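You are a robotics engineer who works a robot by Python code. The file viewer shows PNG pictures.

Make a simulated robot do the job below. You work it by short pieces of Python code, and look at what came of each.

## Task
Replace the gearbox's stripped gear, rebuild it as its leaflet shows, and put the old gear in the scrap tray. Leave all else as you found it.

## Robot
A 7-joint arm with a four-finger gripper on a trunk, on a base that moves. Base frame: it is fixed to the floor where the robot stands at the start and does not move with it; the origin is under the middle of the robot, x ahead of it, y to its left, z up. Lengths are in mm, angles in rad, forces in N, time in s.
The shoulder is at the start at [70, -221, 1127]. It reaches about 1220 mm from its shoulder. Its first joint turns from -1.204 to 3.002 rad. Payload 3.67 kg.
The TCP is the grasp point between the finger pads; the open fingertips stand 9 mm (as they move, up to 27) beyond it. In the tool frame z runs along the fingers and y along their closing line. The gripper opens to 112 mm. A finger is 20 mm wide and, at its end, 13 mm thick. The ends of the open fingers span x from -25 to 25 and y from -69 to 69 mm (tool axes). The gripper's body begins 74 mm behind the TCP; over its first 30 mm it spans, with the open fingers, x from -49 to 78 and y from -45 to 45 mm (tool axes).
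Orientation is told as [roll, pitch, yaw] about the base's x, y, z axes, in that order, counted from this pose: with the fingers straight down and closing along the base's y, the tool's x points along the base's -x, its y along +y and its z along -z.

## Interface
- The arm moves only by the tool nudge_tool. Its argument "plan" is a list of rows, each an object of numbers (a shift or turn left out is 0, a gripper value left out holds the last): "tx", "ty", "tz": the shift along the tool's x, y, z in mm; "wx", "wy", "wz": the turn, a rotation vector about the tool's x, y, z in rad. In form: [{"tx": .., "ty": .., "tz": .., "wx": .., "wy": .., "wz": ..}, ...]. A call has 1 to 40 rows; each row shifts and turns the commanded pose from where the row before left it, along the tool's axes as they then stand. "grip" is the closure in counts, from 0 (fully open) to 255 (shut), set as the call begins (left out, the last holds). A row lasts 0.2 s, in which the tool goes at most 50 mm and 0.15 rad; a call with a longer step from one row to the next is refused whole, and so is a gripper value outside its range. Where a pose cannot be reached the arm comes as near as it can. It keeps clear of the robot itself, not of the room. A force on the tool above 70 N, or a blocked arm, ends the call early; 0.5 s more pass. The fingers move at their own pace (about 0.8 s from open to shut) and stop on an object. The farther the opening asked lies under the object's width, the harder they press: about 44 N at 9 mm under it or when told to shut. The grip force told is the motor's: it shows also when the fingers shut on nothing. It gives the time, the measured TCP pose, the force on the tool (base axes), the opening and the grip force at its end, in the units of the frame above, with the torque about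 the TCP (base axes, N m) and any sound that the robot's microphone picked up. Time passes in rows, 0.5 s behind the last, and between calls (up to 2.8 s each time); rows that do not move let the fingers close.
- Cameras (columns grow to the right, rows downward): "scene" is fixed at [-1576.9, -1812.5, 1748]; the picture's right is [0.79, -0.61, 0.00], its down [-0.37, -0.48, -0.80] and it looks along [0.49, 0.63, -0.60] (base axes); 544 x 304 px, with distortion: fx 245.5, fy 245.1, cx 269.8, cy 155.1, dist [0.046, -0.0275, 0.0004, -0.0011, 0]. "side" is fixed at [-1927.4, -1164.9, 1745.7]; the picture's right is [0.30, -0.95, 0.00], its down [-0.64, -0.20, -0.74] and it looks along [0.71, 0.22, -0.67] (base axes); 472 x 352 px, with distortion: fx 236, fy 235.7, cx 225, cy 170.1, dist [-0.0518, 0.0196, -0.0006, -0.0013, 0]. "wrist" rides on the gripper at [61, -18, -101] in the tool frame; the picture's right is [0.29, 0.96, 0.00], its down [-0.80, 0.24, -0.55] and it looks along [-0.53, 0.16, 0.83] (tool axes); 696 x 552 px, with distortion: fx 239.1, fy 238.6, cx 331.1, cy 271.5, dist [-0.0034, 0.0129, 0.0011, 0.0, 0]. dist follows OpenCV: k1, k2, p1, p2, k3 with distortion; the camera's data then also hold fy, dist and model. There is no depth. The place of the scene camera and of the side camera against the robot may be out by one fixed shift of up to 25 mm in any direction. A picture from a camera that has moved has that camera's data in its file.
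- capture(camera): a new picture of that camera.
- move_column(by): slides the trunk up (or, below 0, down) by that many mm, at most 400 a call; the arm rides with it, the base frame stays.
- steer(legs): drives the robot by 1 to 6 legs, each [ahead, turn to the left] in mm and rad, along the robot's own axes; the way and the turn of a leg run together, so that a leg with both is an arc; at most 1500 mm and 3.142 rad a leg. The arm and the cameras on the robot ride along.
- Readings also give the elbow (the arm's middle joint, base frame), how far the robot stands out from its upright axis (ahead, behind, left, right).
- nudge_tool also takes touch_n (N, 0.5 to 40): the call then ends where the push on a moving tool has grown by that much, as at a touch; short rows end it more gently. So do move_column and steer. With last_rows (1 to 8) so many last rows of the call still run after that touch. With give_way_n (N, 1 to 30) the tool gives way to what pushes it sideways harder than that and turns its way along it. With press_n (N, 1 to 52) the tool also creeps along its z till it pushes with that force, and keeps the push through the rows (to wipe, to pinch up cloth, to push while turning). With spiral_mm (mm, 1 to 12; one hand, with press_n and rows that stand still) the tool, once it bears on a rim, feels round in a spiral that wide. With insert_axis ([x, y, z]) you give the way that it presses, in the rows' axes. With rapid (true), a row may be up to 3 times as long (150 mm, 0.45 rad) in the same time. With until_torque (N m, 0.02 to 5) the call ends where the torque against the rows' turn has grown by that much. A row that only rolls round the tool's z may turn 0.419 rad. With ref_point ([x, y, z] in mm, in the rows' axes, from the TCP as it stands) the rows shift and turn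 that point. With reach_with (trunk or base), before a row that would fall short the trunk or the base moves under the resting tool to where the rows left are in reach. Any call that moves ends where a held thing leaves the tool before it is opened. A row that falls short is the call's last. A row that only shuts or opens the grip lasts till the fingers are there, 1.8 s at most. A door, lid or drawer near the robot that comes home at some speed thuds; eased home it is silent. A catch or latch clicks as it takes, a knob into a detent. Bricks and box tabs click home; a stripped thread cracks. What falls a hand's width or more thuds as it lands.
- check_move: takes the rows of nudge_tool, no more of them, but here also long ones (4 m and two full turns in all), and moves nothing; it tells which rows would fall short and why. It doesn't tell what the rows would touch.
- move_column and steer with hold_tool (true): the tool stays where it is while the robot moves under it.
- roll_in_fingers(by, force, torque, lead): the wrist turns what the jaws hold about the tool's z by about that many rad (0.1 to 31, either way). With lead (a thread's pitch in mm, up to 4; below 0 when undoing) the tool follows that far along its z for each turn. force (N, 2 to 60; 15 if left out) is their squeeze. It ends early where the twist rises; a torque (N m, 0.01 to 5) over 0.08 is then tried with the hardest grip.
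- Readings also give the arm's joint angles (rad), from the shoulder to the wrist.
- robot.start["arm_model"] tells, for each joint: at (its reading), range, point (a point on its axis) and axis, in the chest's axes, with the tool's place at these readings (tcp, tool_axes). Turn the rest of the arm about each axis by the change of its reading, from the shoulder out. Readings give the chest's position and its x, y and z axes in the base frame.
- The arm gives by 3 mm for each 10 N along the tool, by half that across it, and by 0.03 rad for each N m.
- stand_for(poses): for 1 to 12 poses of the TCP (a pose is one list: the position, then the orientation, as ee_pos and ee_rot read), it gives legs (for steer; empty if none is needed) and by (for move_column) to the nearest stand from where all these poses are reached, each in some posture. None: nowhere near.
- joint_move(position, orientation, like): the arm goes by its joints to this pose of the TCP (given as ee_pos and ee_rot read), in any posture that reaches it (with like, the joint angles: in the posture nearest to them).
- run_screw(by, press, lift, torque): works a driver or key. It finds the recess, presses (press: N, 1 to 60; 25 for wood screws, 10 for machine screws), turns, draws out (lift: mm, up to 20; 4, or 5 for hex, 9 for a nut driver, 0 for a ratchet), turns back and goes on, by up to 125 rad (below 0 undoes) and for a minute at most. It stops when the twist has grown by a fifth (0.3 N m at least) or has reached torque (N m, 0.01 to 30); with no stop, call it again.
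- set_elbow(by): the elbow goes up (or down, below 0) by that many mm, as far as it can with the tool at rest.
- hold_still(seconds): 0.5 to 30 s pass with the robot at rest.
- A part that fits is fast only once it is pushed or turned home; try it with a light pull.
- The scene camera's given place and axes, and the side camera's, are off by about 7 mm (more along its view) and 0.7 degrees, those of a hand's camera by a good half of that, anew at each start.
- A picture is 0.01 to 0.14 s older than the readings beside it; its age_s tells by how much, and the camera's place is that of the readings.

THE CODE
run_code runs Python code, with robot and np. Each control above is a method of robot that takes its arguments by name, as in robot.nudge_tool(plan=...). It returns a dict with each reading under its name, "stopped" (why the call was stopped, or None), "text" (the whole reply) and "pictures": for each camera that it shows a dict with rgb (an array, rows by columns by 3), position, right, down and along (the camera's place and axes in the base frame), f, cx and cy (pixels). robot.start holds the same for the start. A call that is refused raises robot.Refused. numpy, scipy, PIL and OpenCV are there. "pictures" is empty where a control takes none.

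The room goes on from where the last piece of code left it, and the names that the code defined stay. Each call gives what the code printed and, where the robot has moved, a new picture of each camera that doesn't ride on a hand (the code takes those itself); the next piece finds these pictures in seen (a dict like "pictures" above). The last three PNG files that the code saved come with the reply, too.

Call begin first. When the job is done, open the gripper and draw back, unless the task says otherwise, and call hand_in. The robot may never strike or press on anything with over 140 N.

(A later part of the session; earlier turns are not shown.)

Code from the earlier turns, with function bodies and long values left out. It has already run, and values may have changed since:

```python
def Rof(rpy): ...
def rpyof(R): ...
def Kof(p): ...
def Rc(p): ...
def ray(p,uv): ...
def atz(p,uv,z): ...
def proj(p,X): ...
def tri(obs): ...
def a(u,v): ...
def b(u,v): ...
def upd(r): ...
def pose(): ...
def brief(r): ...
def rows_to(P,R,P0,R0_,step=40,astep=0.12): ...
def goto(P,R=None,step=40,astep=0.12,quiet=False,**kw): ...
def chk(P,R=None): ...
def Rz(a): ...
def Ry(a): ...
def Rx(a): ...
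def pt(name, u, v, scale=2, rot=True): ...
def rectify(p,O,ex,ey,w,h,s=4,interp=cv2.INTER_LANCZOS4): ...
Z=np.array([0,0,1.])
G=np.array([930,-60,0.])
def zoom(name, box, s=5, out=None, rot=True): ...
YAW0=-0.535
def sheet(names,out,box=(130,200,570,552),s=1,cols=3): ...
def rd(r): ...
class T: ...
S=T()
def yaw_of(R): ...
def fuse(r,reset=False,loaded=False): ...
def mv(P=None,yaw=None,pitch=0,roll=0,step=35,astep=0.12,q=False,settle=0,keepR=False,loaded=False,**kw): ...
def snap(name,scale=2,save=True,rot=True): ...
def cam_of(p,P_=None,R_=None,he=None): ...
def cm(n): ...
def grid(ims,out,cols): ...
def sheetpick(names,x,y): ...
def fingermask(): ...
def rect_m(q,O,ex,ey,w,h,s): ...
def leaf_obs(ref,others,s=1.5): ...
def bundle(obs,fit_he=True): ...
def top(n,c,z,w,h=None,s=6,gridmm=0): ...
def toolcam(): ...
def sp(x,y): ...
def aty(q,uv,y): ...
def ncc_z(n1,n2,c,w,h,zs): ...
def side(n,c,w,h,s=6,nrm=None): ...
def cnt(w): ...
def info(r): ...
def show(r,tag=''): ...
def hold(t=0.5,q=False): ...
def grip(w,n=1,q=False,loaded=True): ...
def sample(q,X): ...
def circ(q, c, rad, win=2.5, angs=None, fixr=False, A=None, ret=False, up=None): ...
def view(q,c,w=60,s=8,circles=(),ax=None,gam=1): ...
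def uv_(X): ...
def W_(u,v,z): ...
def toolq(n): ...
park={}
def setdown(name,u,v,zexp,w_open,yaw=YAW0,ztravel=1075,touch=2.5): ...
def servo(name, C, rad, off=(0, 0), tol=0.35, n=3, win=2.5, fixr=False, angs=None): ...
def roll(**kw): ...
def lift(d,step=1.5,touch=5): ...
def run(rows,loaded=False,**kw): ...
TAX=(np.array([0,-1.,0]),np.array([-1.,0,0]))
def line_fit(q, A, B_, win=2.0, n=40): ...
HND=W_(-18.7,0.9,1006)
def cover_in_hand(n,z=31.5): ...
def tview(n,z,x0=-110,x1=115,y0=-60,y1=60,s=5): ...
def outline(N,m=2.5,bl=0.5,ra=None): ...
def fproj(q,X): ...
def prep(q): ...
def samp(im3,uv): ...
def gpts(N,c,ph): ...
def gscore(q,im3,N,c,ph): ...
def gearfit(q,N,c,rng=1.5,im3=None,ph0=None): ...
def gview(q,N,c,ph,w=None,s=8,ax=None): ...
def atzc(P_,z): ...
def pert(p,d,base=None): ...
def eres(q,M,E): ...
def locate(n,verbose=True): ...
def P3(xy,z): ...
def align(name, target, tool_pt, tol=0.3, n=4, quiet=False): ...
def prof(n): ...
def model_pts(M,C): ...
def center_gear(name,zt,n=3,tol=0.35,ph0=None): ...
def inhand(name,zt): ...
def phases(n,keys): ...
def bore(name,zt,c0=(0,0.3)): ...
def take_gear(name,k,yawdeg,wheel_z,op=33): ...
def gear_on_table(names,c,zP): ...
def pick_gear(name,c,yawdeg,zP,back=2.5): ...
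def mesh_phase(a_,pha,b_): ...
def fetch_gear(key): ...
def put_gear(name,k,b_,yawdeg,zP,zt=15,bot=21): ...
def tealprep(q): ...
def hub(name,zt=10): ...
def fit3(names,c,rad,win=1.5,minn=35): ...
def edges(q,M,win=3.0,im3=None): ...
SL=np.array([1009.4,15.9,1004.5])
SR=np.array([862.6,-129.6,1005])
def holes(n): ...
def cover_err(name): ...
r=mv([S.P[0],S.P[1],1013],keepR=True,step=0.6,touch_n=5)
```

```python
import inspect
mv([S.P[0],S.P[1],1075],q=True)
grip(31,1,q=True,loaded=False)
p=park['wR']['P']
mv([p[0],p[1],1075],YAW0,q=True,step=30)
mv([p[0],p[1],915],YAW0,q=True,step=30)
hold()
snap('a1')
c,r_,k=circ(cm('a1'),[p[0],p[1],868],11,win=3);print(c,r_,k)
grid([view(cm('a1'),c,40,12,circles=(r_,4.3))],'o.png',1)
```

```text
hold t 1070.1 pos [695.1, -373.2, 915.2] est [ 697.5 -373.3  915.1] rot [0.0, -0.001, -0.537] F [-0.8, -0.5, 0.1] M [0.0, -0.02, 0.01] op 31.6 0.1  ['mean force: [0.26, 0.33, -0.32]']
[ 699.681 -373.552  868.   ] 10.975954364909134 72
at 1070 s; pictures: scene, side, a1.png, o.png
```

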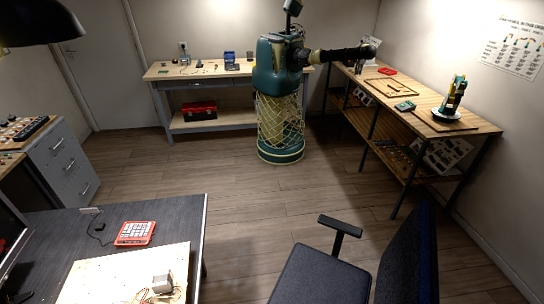

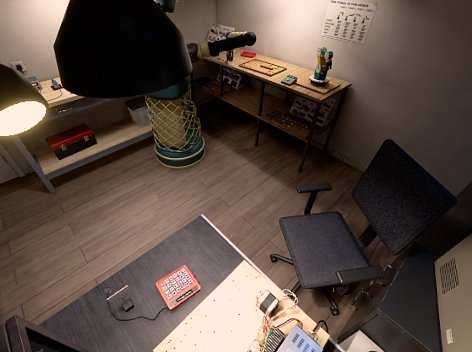

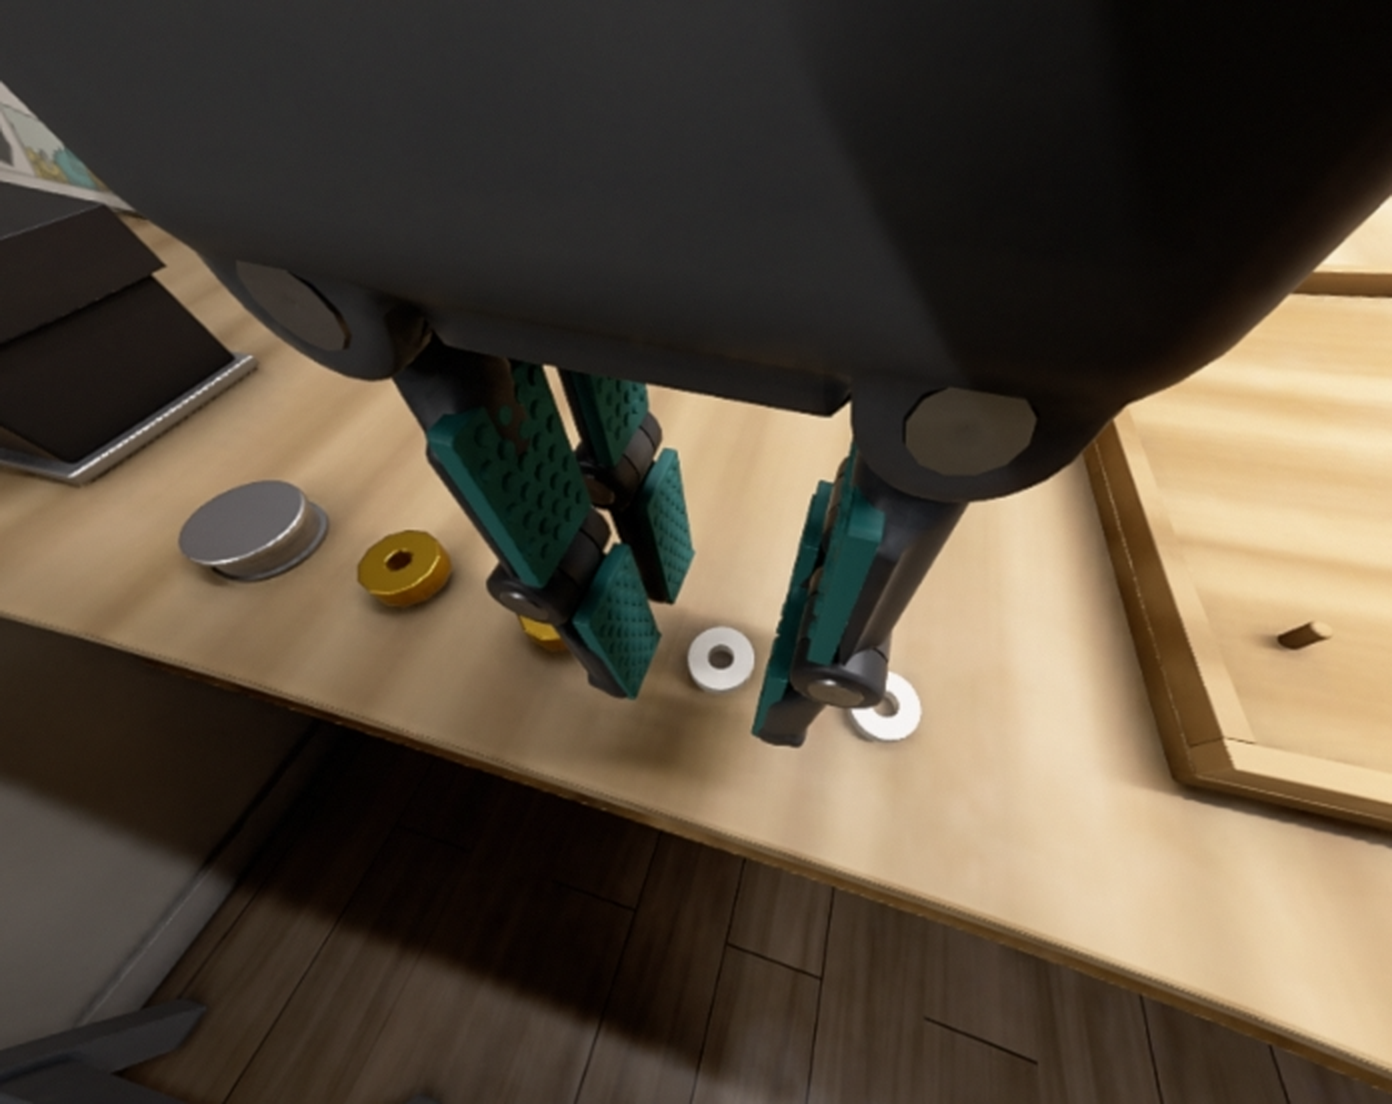

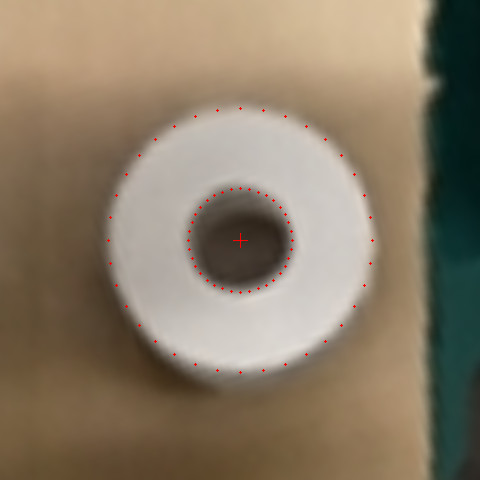

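```python
mv([S.P[0]+1.5,S.P[1],897],YAW0,q=True,step=9)
c=servo('a2',c,11,win=3)
r=mv([S.P[0],S.P[1],884],keepR=True,step=1,touch_n=2.5)
hold()
snap('a3',save=False)
grid([view(toolq('a3'),[0,0,19.5],44,12,circles=(11,4.3),ax=TAX)],'o.png',1)
```

```text
servo [ 699.11 -373.26  868.  ] 10.95 66 err [0.28 0.11]
 t 1074.5 pos [697.9, -373.8, 887.3] est [ 698.8 -373.4  887.3] rot [0.0, 0.001, -0.537] F [-0.1, 1.3, 1.5] M [0.01, 0.06, 0.02] op 31.6 0.1 stopped in row 13: TOUCH 
hold t 1075.0 pos [697.8, -373.8, 887.3] est [ 698.8 -373.4  887.3] rot [0.0, 0.001, -0.537] F [0.1, 0.5, 1.1] M [0.04, 0.0, 0.01] op 31.6 0.0  ['mean force: [0.28, 0.22, 1.72]']
at 1075 s; pictures: scene, side, o.png
```

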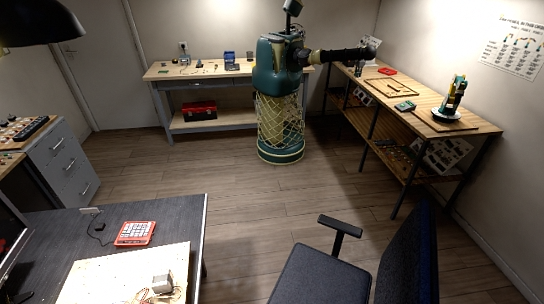

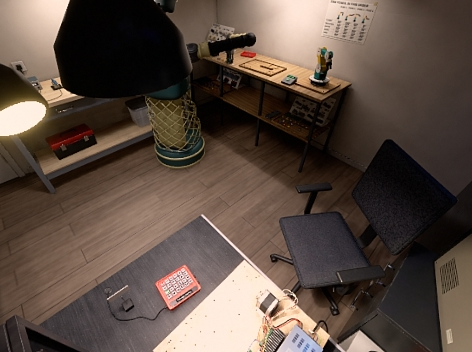

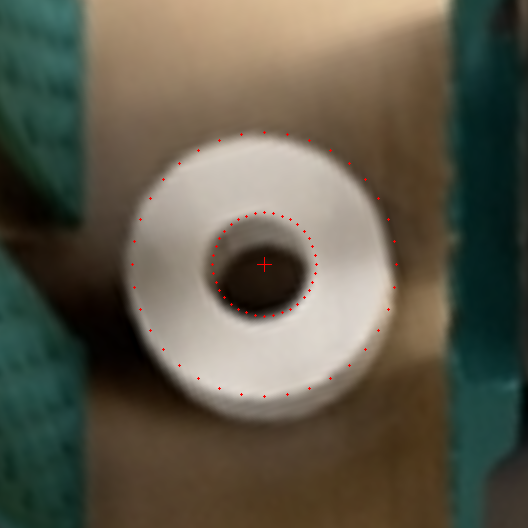

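```python
mv(S.P+Z*0.9,keepR=True,q=True)
grip(25,2);grip(13,3)
mv(S.P+Z*10,keepR=True,step=3,q=True)
mv(S.P+Z*30,keepR=True,step=15,q=True)
hold()
snap('a4')
q=toolq('a4')
for z in (19,19.5,20):
    print(z,circ(q,[0,0,z],11,win=1.5),circ(q,[0,0,z],4.3,win=1.5))
grid([view(q,[0,0,19.5],44,12,circles=(11,4.3),ax=TAX)],'o.png',1)
```

```text
grip t 1076.3 pos [697.3, -374.4, 888.2] est [ 698.6 -373.6  888.3] rot [0.0, 0.001, -0.537] F [0.9, 1.1, -0.1] M [-0.01, 0.02, 0.01] op 25.5 0.1  ['mean force: [0.34, 0.14, -0.06]']
grip t 1077.3 pos [697.6, -374.3, 888.5] est [ 698.6 -373.6  888.3] rot [0.0, 0.001, -0.537] F [0.5, 0.6, 0.3] M [-0.01, 0.0, 0.01] op 18.1 17.2  ['mean force: [-0.06, 0.03, 0.24]']
hold t 1079.8 pos [697.6, -375.4, 928.8] est [ 698.6 -374.   928.3] rot [0.002, 0.002, -0.536] F [0.4, -0.4, 0.1] M [-0.01, 0.02, -0.03] op 18.1 17.4  ['mean force: [-0.26, 0.19, 0.17]']
19 (array([ 0.886, -0.147, 19.   ]), np.float64(10.801898557559571), 46) (array([ 0.937, -0.292, 19.   ]), np.float64(4.311021724533104), 40)
19.5 (array([ 0.669, -0.082, 19.5  ]), np.float64(10.849525466320314), 47) (array([ 0.714, -0.188, 19.5  ]), np.float64(4.338568220803115), 41)
20 (array([ 0.442,  0.006, 20.   ]), np.float64(10.885834415769166), 46) (array([ 0.488, -0.143, 20.   ]), np.float64(4.360348584277676), 42)
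at 1080 s; pictures: scene, side, a4.png, o.png
```

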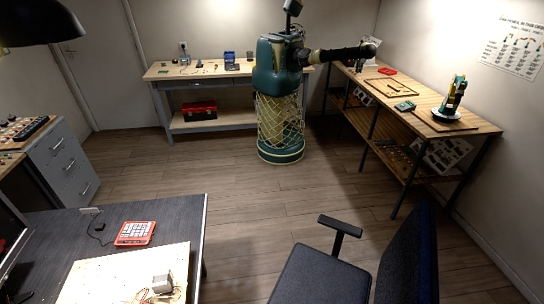

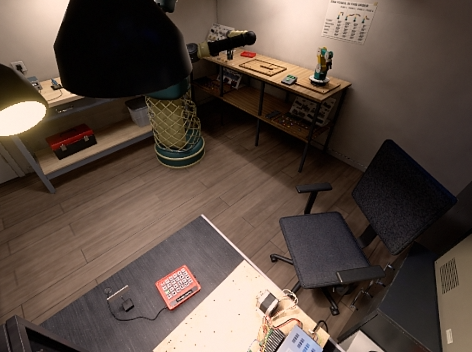

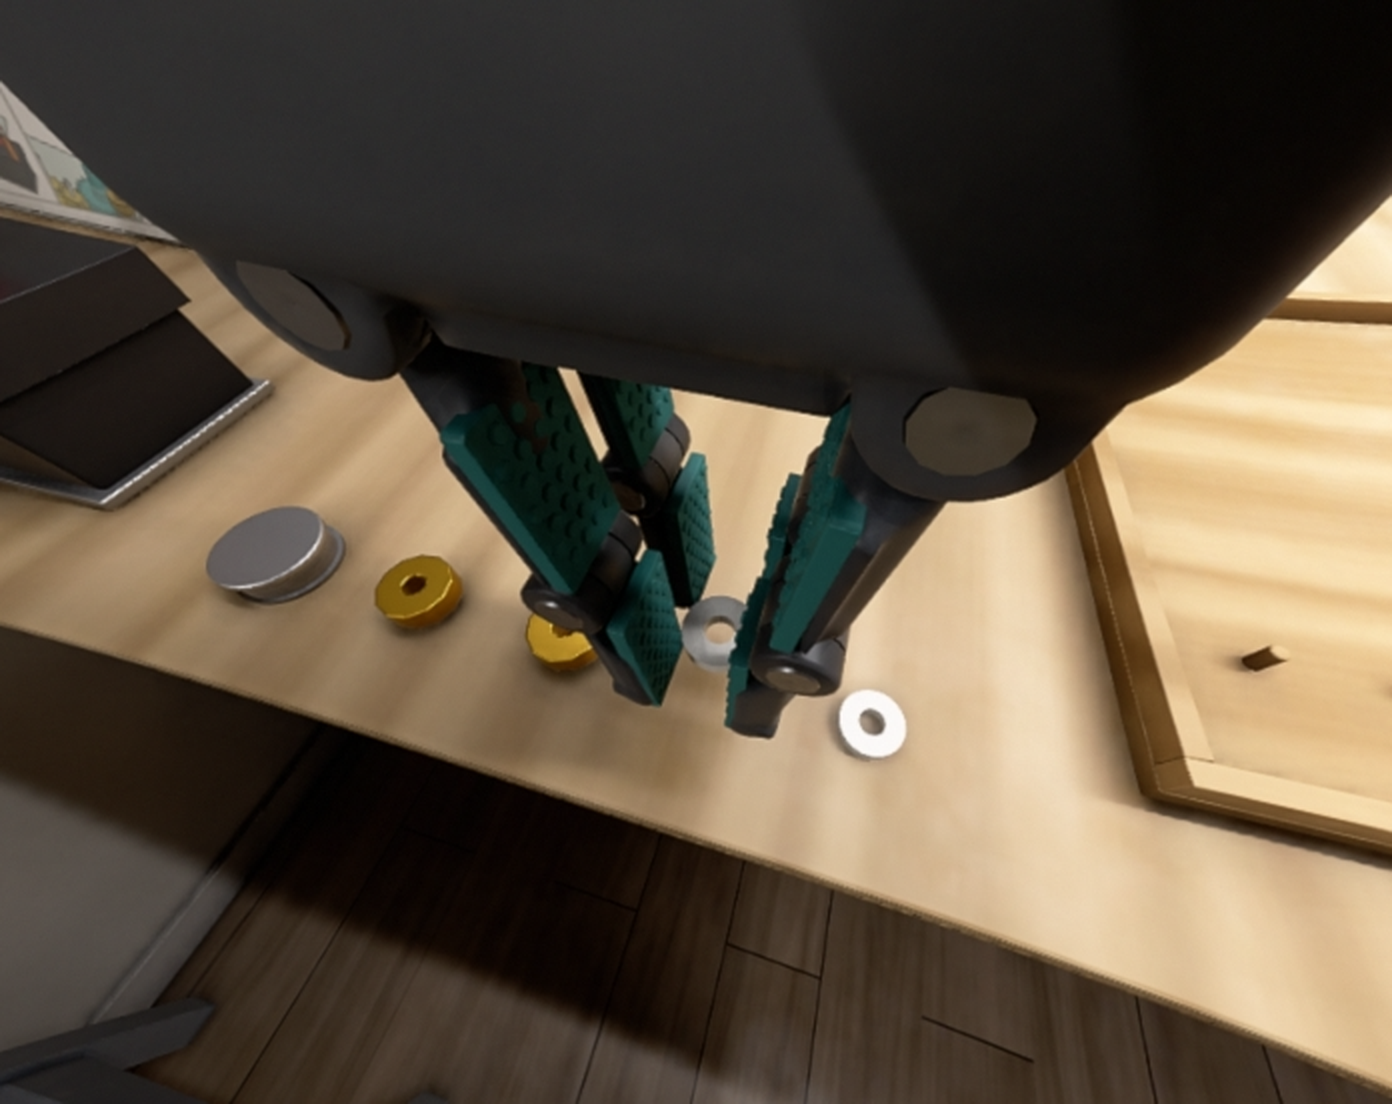

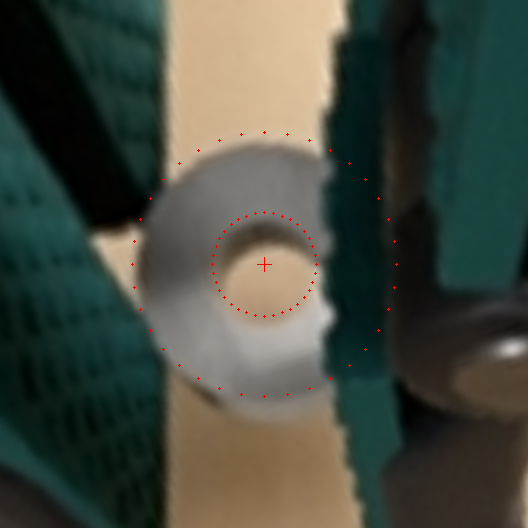

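```python
mv([S.P[0],S.P[1],1075],q=True,step=30)
mv([SR[0],SR[1],1075],YAW0,q=True,step=30)
hold()
snap('a5')
c,r_,k=circ(cm('a5'),SR,3.1,win=2);print(c,r_,k)
ims=[view(cm('a5'),SR,40,12,circles=(4,))]
mv([SR[0],SR[1],1040],YAW0,q=True,step=10)
hold()
snap('a6')
ims.append(view(cm('a6'),SR,40,12,circles=(4,)))
P_,R_=locate('a6');print(P_,S.P)
grid(ims,'o.png',2)
```

```text
hold t 1084.1 pos [864.8, -129.9, 1075.0] est [ 862.8 -129.6 1075. ] rot [0.0, 0.0, -0.536] F [-0.5, 0.0, 0.3] M [0.04, 0.0, 0.01] op 18.1 17.2  ['mean force: [-0.02, 0.14, 0.08]']
[ 860.665 -130.016 1005.   ] 2.9016157812303076 41
hold t 1085.8 pos [862.4, -129.1, 1040.1] est [ 862.5 -129.5 1040. ] rot [0.0, 0.0, -0.536] F [0.3, 0.8, -0.2] M [0.03, -0.05, 0.02] op 18.1 17.3  ['mean force: [-0.01, -0.11, -0.09]']
locate a6 d [ 1.2   0.7   0.87  0.53 -0.75 -4.02] sd [0.49 0.18 0.55] rms 1.08 [ 3  0  1 12 10 20]
[ 863.735 -128.829 1040.832] [ 862.54 -129.53 1039.96]
at 1086 s; pictures: scene, side, a5.png, a6.png, o.png
```

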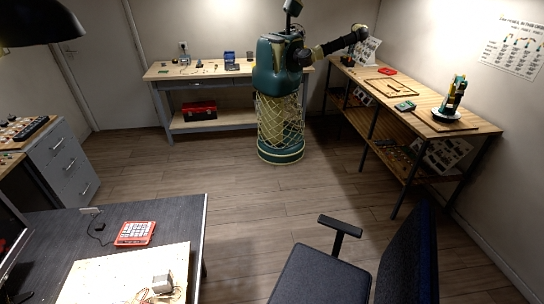

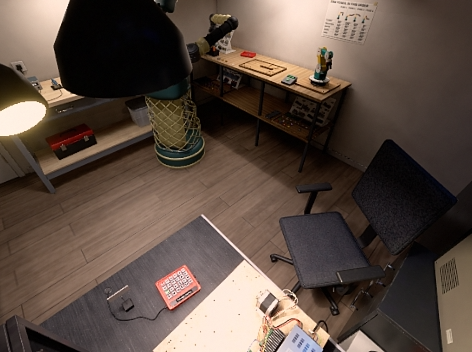

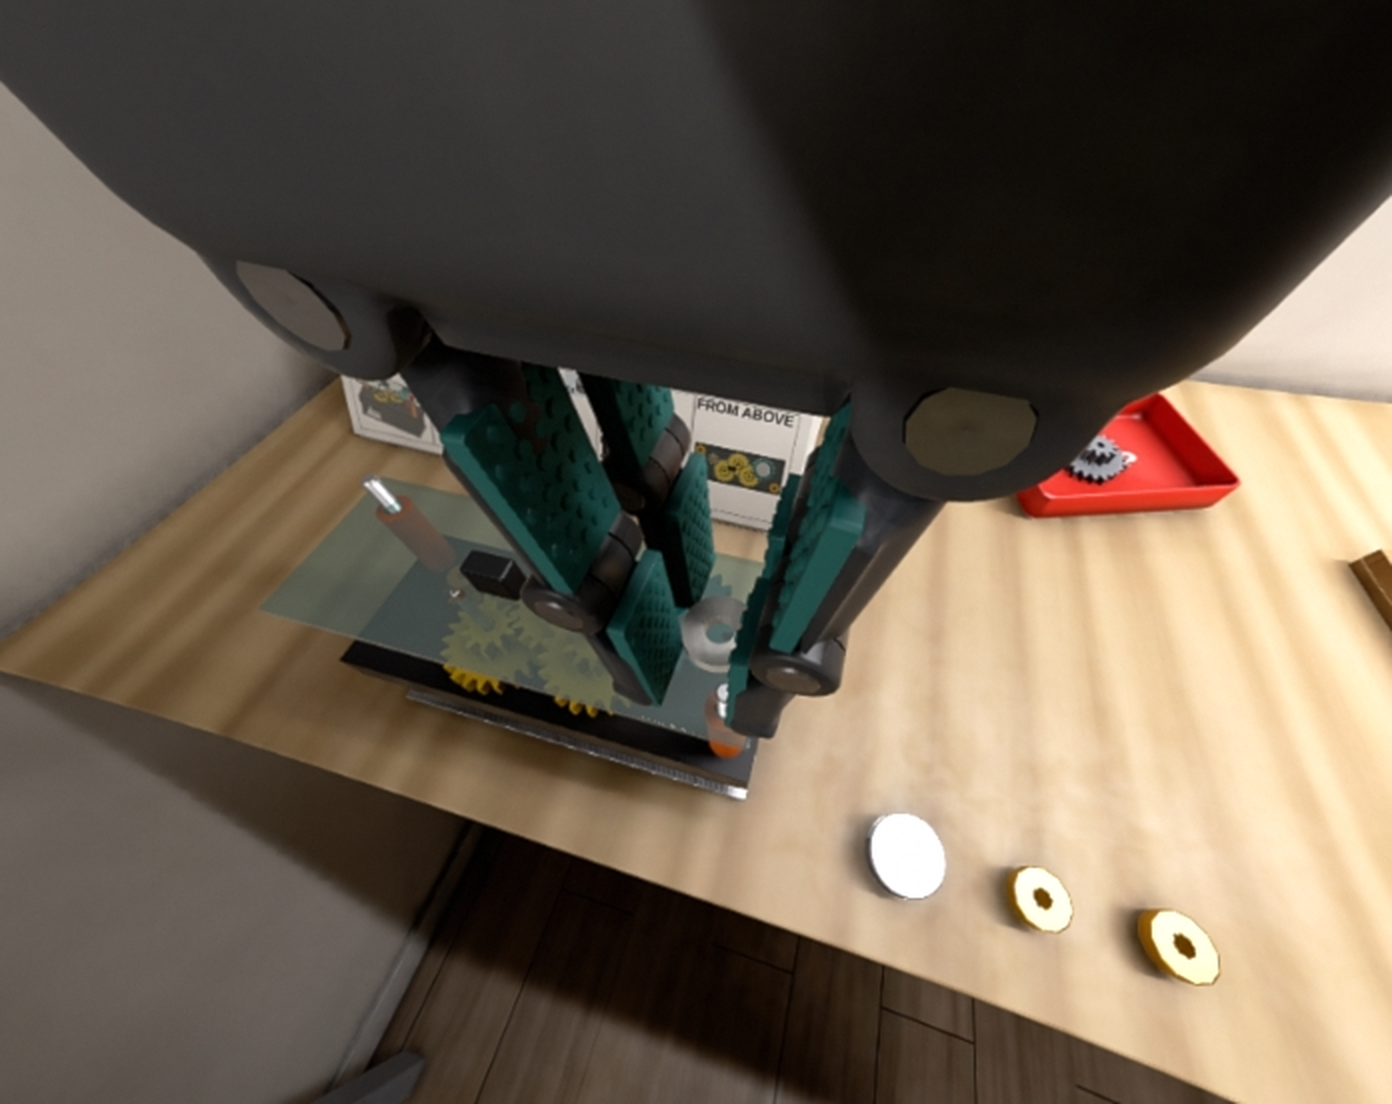

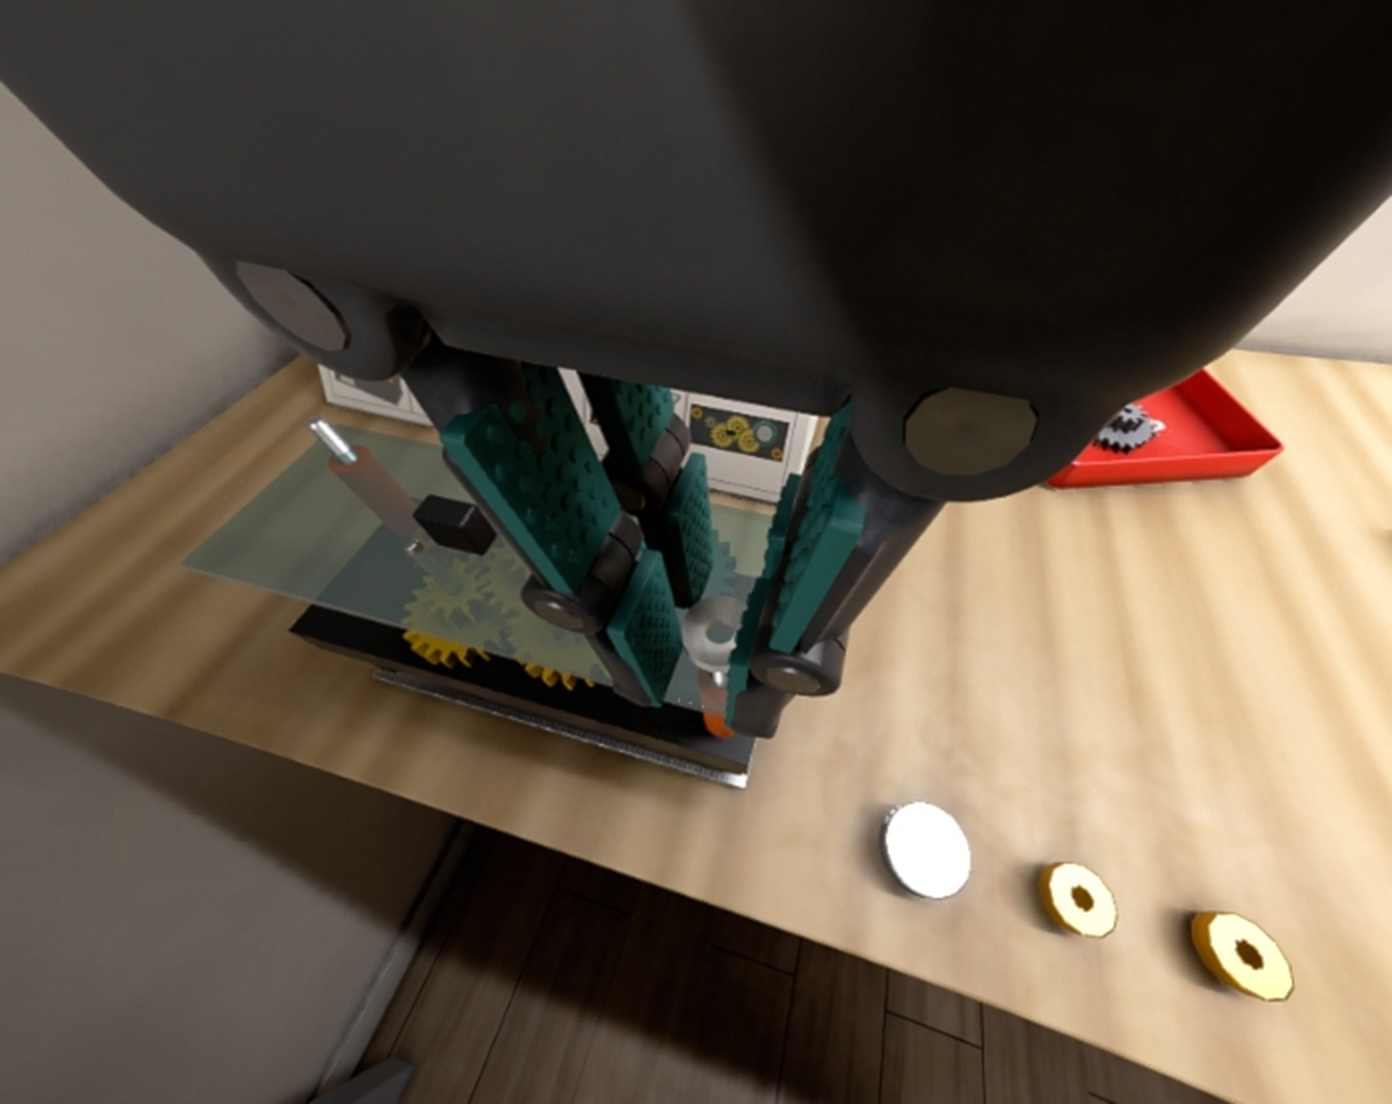

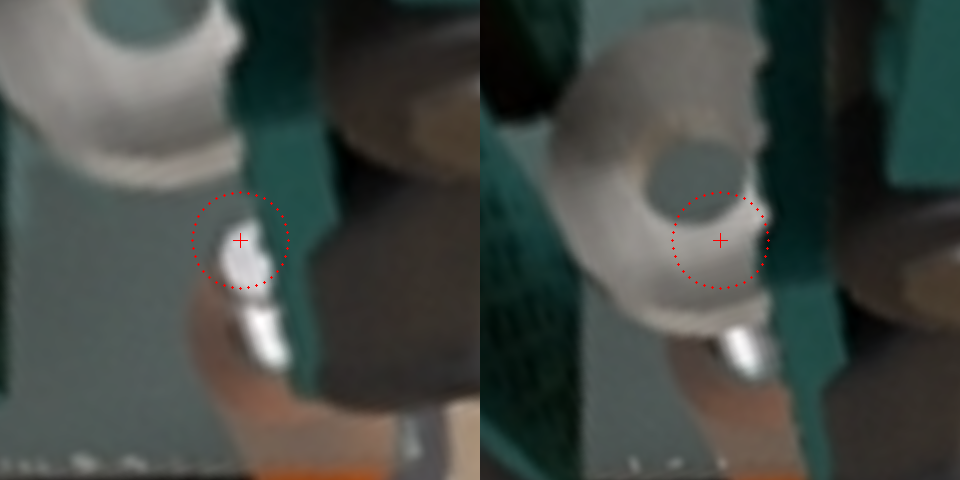

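```python
P0=S.P.copy();P0[:2]=SR[:2]
off=S.R[:,0]*(-19)+S.R[:,1]*(-3.5)
mv(P0+off-Z*3,keepR=True,q=True,step=6)
hold();snap('a7',save=False)
c,r_,k=circ(cm('a7'),SR,3.1,win=1.5);print(c,r_,k)
P_,R_=locate('a7');print(P_-S.P)
ims=[view(cm('a7'),SR,30,16,circles=(3.1,4,))]
ims.append(view(cm('a7'),[SR[0],SR[1],987],30,16,circles=(4,8)))
grid(ims,'o.png',2)
```

```text
hold t 1087.4 pos [875.4, -141.9, 1036.8] est [ 877.  -142.3 1037. ] rot [0.0, 0.0, -0.536] F [-0.2, -0.2, 0.5] M [-0.02, 0.01, 0.0] op 18.1 17.5  ['mean force: [0.12, 0.32, 0.19]']
[ 863.188 -129.639 1005.   ] 3.0204699532357346 64
locate a7 d [-0.68  0.57  0.5   1.62  0.51 -4.58] sd [0.36 0.15 0.48] rms 1.15 [17  0  0 14 23 18]
[-0.685  0.572  0.498]
at 1087 s; pictures: scene, side, o.png
```

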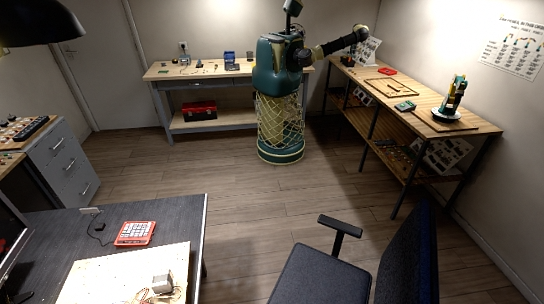

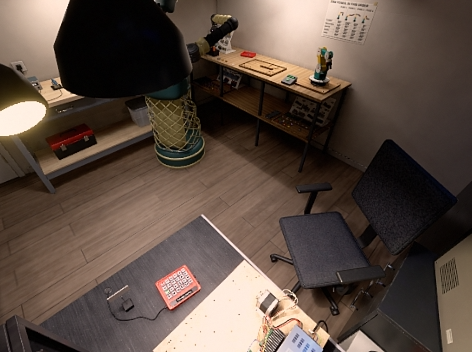

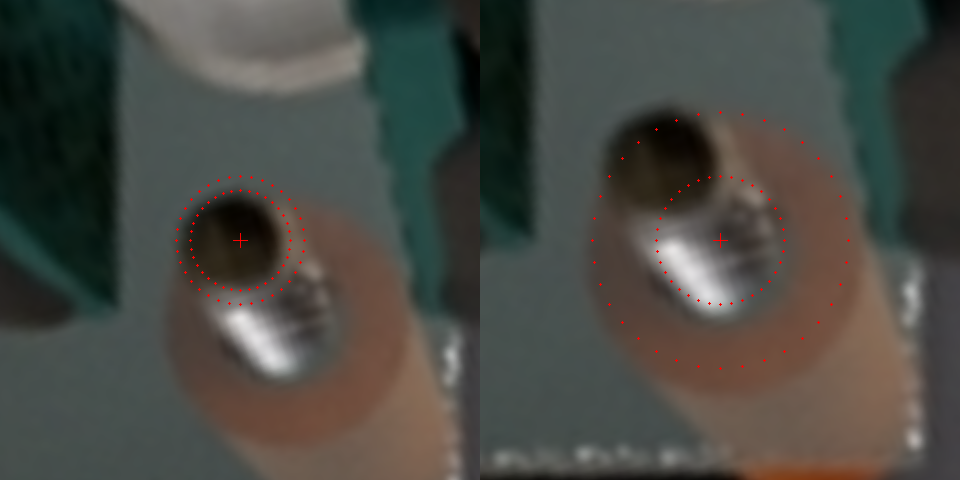

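```python
mv([863.1,-129.7,1037],YAW0,q=True,step=5)
hold(q=True)
mv([863.1,-129.7,1033],YAW0,q=True,step=2)
hold();snap('a8',save=False)
r=mv([863.1,-129.7,1024],keepR=True,step=0.7,touch_n=2.5)
hold();snap('a9',save=False)
grid([view(toolq(n),[0,0,20.3],40,12,circles=(11,4.3),ax=TAX) for n in('a8','a9')],'o.png',2)
```

```text
hold t 1090.3 pos [864.1, -129.5, 1031.9] est [ 863.1 -129.8 1033. ] rot [0.0, 0.002, -0.536] F [-0.3, 0.0, 0.2] M [0.0, 0.03, 0.06] op 18.1 17.8  ['mean force: [0.46, -0.15, -0.04]']
 t 1092.6 pos [863.7, -130.3, 1028.2] est [ 863.1 -129.7 1028.2] rot [0.0, 0.002, -0.536] F [-0.9, 0.9, 0.7] M [0.02, 0.02, 0.02] op 18.1 17.0 stopped in row 9: TOUCH 
hold t 1093.1 pos [863.7, -130.3, 1028.2] est [ 863.1 -129.7 1028.2] rot [0.0, 0.002, -0.536] F [-0.1, 0.0, 0.8] M [0.02, 0.03, -0.01] op 18.1 17.5  ['mean force: [-0.75, 0.03, 0.5]']
at 1093 s; pictures: scene, side, o.png
```

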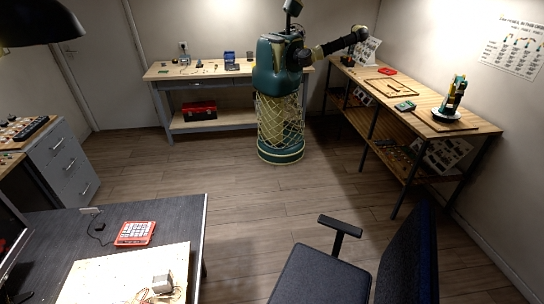

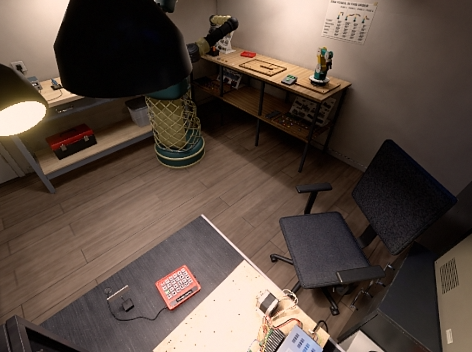

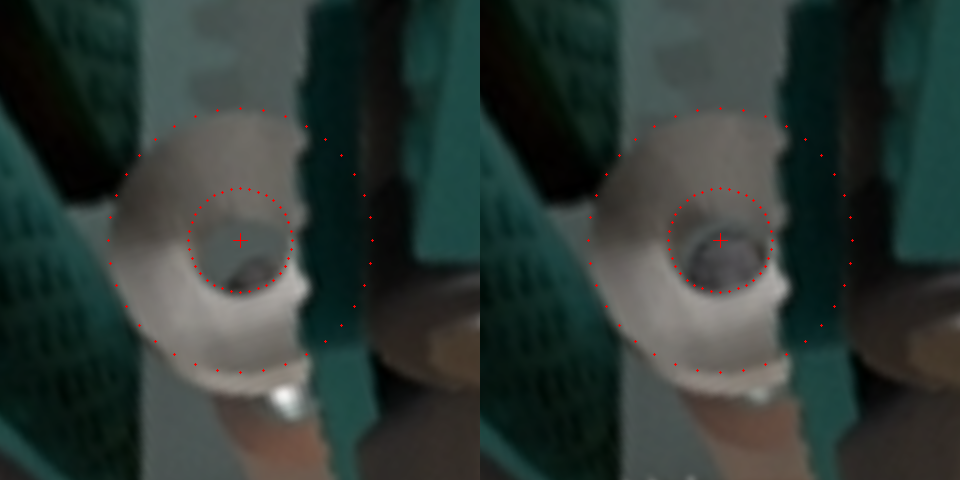

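```python
r=mv([S.P[0]-0.2,S.P[1],1011],keepR=True,step=0.8,touch_n=4)
hold();snap('a10',save=False)
grid([view(toolq(n),[0,0,20.3],40,12,circles=(11,4.3),ax=TAX) for n in('a10',)],'o.png',1)
```

```text
t 1098.2 pos [862.8, -130.1, 1014.2] est [ 863.  -129.7 1014.2] rot [0.0, 0.0, -0.536] F [-0.4, -0.5, 0.9] M [0.02, 0.0, -0.05] op 18.1 16.9 stopped in row 22: TOUCH 
hold t 1098.7 pos [862.8, -130.2, 1014.2] est [ 863.  -129.7 1014.2] rot [0.0, 0.002, -0.536] F [0.0, 0.2, 1.0] M [-0.01, 0.04, 0.0] op 18.1 17.2  ['mean force: [0.18, 0.27, 0.8]']
at 1099 s; pictures: scene, side, o.png
```

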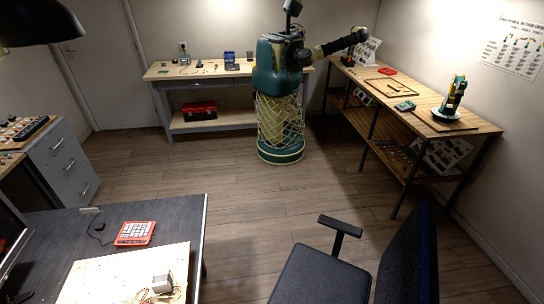

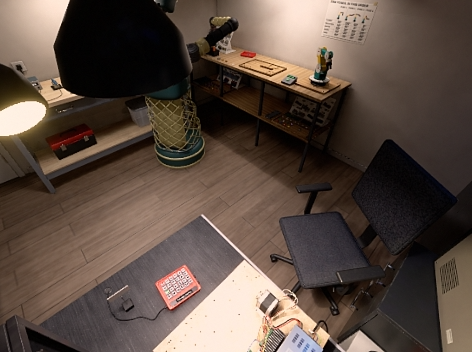

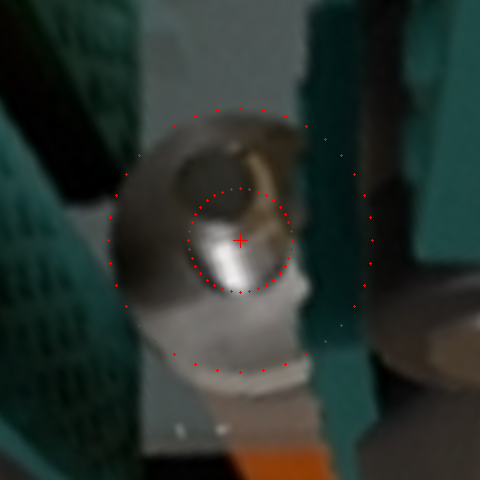

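```python
grip(30,2)
mv(S.P+Z*12,keepR=True,step=4,q=True)
hold(q=True);snap('a11',save=False)
print(circ(cm('a11'),SR,3.1,win=1.5),circ(cm('a11'),[SR[0],SR[1],994],11,win=1.5))
ims=[view(cm('a11'),[SR[0],SR[1],994],40,12,circles=(11,4))]
mv([S.P[0],S.P[1],1075],q=True,step=20)
p=park['wL']['P']
mv([p[0],p[1],1075],YAW0,q=True,step=30)
mv([p[0]+1,p[1],915],YAW0,q=True,step=30)
hold(q=True)
c=servo('b1',[p[0],p[1],868],11,win=3,n=1)
mv([c[0],c[1],897],YAW0,q=True,step=9)
c=servo('b2',c,11,win=3)
ims.append(view(cm('b2'),c,40,12,circles=(11,4.3)))
grid(ims,'o.png',2)
```

```text
grip t 1099.4 pos [862.0, -129.5, 1014.1] est [ 863.  -129.7 1014.2] rot [0.0, 0.002, -0.536] F [0.9, -0.1, 0.3] M [0.0, 0.0, 0.02] op 30.0 0.2  ['mean force: [0.28, 0.04, 0.38]']
(array([ 862.009, -129.177, 1005.   ]), np.float64(3.1145581933016073), 53) (array([ 861.442, -129.201,  994.   ]), np.float64(11.367689760652501), 54)
servo [ 670.76 -420.31  868.  ] 10.97 72 err [-0.25 -0.51]
servo [ 670.9  -420.37  868.  ] 10.99 69 err [ 0.25 -0.12]
at 1109 s; pictures: scene, side, o.png
```

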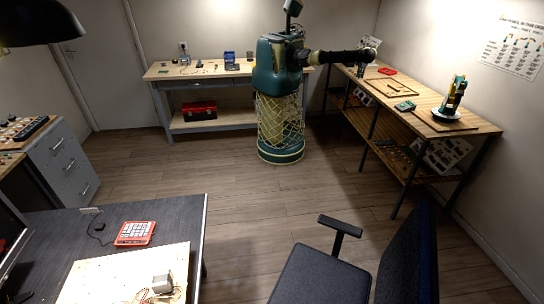

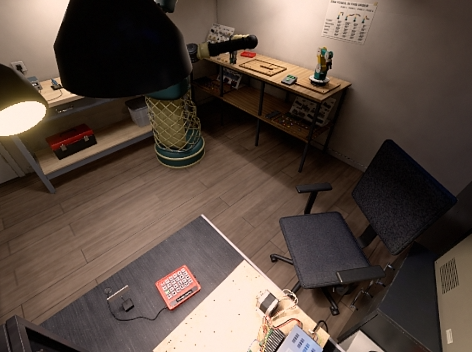

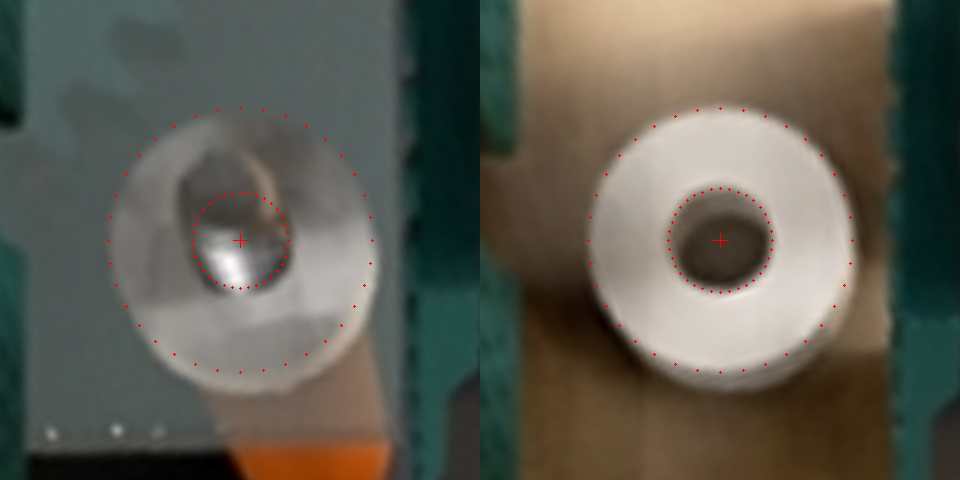

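```python
r=mv([S.P[0],S.P[1],884],keepR=True,step=1,touch_n=2.5)
mv(S.P+Z*0.9,keepR=True,q=True)
grip(25,2);r=grip(13,3)
assert 17<r['opening']<19.5
mv(S.P+Z*10,keepR=True,step=3,q=True)
mv(S.P+Z*30,keepR=True,step=15,q=True)
hold()
snap('b4',save=False)
q=toolq('b4')
for z in (19.5,20.3):
    print(z,circ(q,[0,0,z],11,win=1.5),circ(q,[0,0,z],4.3,win=1.5))
ims=[view(q,[0,0,20.3],40,12,circles=(11,4.3),ax=TAX)]
mv([S.P[0],S.P[1],1075],q=True,step=30)
off=S.R[:,0]*(-19)+S.R[:,1]*(-3.5);off[2]=0
mv(P3(SL[:2],1075)+off,YAW0,q=True,step=30)
mv(P3(SL[:2],1037)+off,YAW0,q=True,step=10)
hold();snap('b5')
c,r_,k=circ(cm('b5'),SL,3.1,win=1.8);print(c,r_,k)
P_,R_=locate('b5');print(P_-S.P)
ims.append(view(cm('b5'),SL,30,16,circles=(3.1,4,)))
grid(ims,'o.png',2)
```

```text
t 1111.5 pos [669.1, -419.3, 886.6] est [ 670.7 -420.3  886.6] rot [-0.001, 0.001, -0.537] F [-0.8, -1.1, 1.2] M [-0.07, 0.0, -0.03] op 30.4 0.4 stopped in row 12: TOUCH 
grip t 1112.9 pos [669.3, -419.0, 887.4] est [ 670.7 -420.3  887.6] rot [0.001, 0.001, -0.536] F [-0.9, 0.0, -0.2] M [0.01, -0.02, 0.04] op 24.8 0.0  ['mean force: [0.0, 0.35, 0.08]']
grip t 1113.9 pos [670.6, -420.5, 887.9] est [ 670.7 -420.3  887.6] rot [0.001, 0.002, -0.536] F [0.1, -0.2, -0.6] M [0.01, -0.01, 0.04] op 18.4 17.3  ['mean force: [-0.11, 0.29, 0.27]']
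hold t 1116.6 pos [669.6, -420.4, 928.4] est [ 670.6 -419.9  927.8] rot [0.001, 0.002, -0.536] F [-0.1, 0.5, 0.4] M [0.0, 0.0, 0.01] op 18.4 16.9  ['mean force: [-0.06, 0.31, 0.17]']
19.5 (array([ 0.345,  0.109, 19.5  ]), np.float64(10.820742122510836), 43) (array([ 0.346, -0.151, 19.5  ]), np.float64(4.373187598084932), 41)
20.3 (array([-0.011,  0.253, 20.3  ]), np.float64(10.888329552371879), 41) (array([ 1.037, -0.23 , 20.3  ]), np.float64(3.4857141202032107), 53)
hold t 1124.2 pos [1023.2, 3.5, 1036.1] est [1023.9    3.2 1036.9] rot [-0.003, -0.003, -0.538] F [-1.1, -0.6, 0.2] M [-0.01, 0.03, -0.02] op 18.4 16.9  ['mean force: [0.03, -0.02, 0.02]']
[1010.689   15.683 1004.5  ] 2.9939672339191348 67
locate b5 d [-0.63 -0.57 -0.06 -0.48 -2.28 -1.83] sd [0.25 0.19 0.24] rms 1.07 [28 14  0 17  0 25]
[-0.633 -0.566 -0.063]
at 1124 s; pictures: scene, side, b5.png, o.png
```

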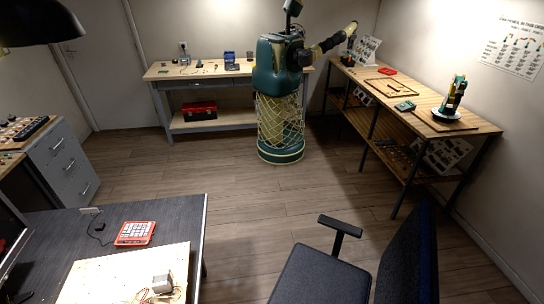

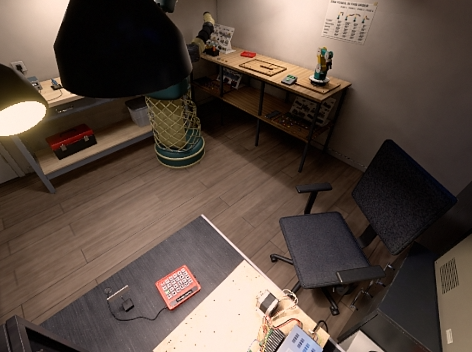

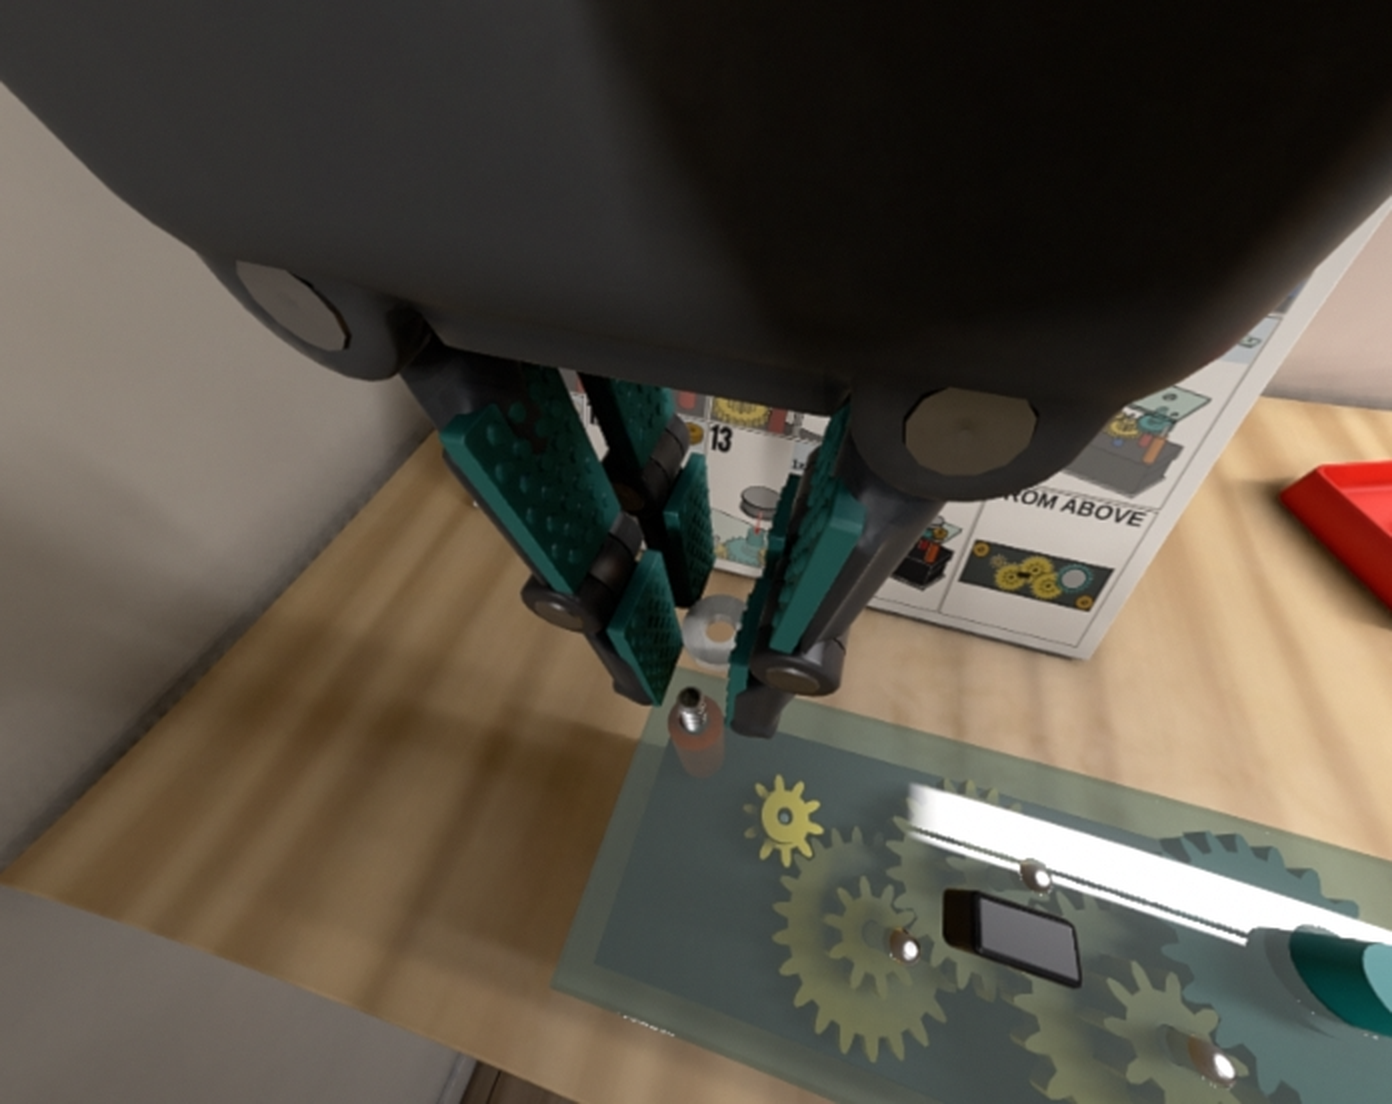

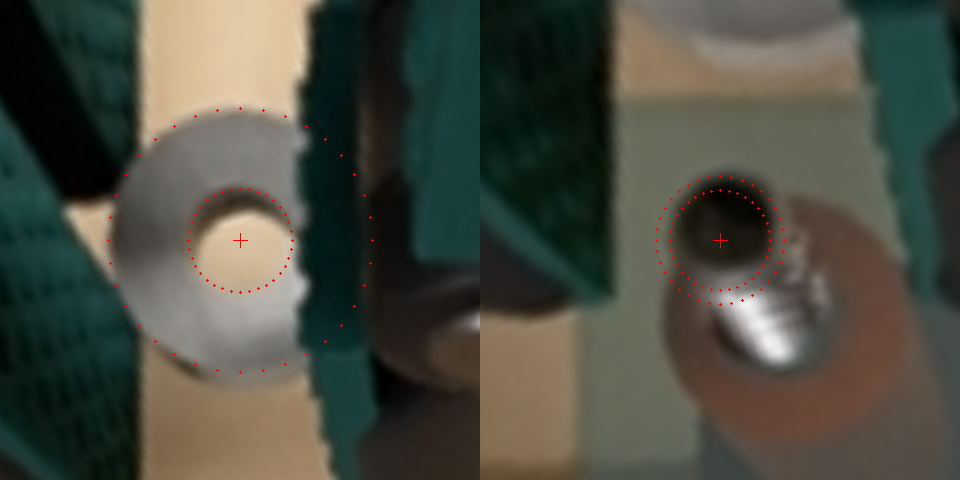

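```python
mv([1009.8,15.9,1037],YAW0,q=True,step=5)
hold(q=True)
mv([1009.8,15.9,1032.5],YAW0,q=True,step=2)
hold();snap('b8',save=False)
P_,R_=locate('b8');print(P_,P_+R_@[0.3,0,26])
r=mv([1009.8,15.9,1024],keepR=True,step=0.7,touch_n=2.5)
hold();snap('b9',save=False)
grid([view(toolq(n),[0,0,20.],40,12,circles=(11,4.3),ax=TAX) for n in('b8','b9')],'o.png',2)
```

```text
hold t 1127.2 pos [1010.5, 17.0, 1030.8] est [1009.9   16.  1032.4] rot [-0.003, 0.003, -0.538] F [0.2, -0.1, 0.5] M [-0.05, -0.04, 0.03] op 18.4 17.3  ['mean force: [-0.38, -0.44, -0.25]']
locate b8 d [-0.62  0.65 -0.12 -1.81  0.2  -1.93] sd [0.24 0.19 0.24] rms 0.9 [25 14  0 17  0 13]
[1009.272   16.621 1032.252] [1008.996   16.724 1006.252]
 t 1129.9 pos [1010.2, 16.2, 1024.6] est [1009.8   15.9 1024.1] rot [-0.003, 0.003, -0.538] F [-0.6, -0.2, 0.3] M [-0.03, 0.02, 0.02] op 18.4 16.8  
hold t 1130.4 pos [1010.2, 16.2, 1024.5] est [1009.8   15.9 1024.1] rot [-0.003, 0.003, -0.538] F [-1.3, 0.7, 0.6] M [-0.02, 0.02, 0.01] op 18.4 17.3  ['mean force: [-0.12, -0.44, -0.17]']
at 1130 s; pictures: scene, side, o.png
```

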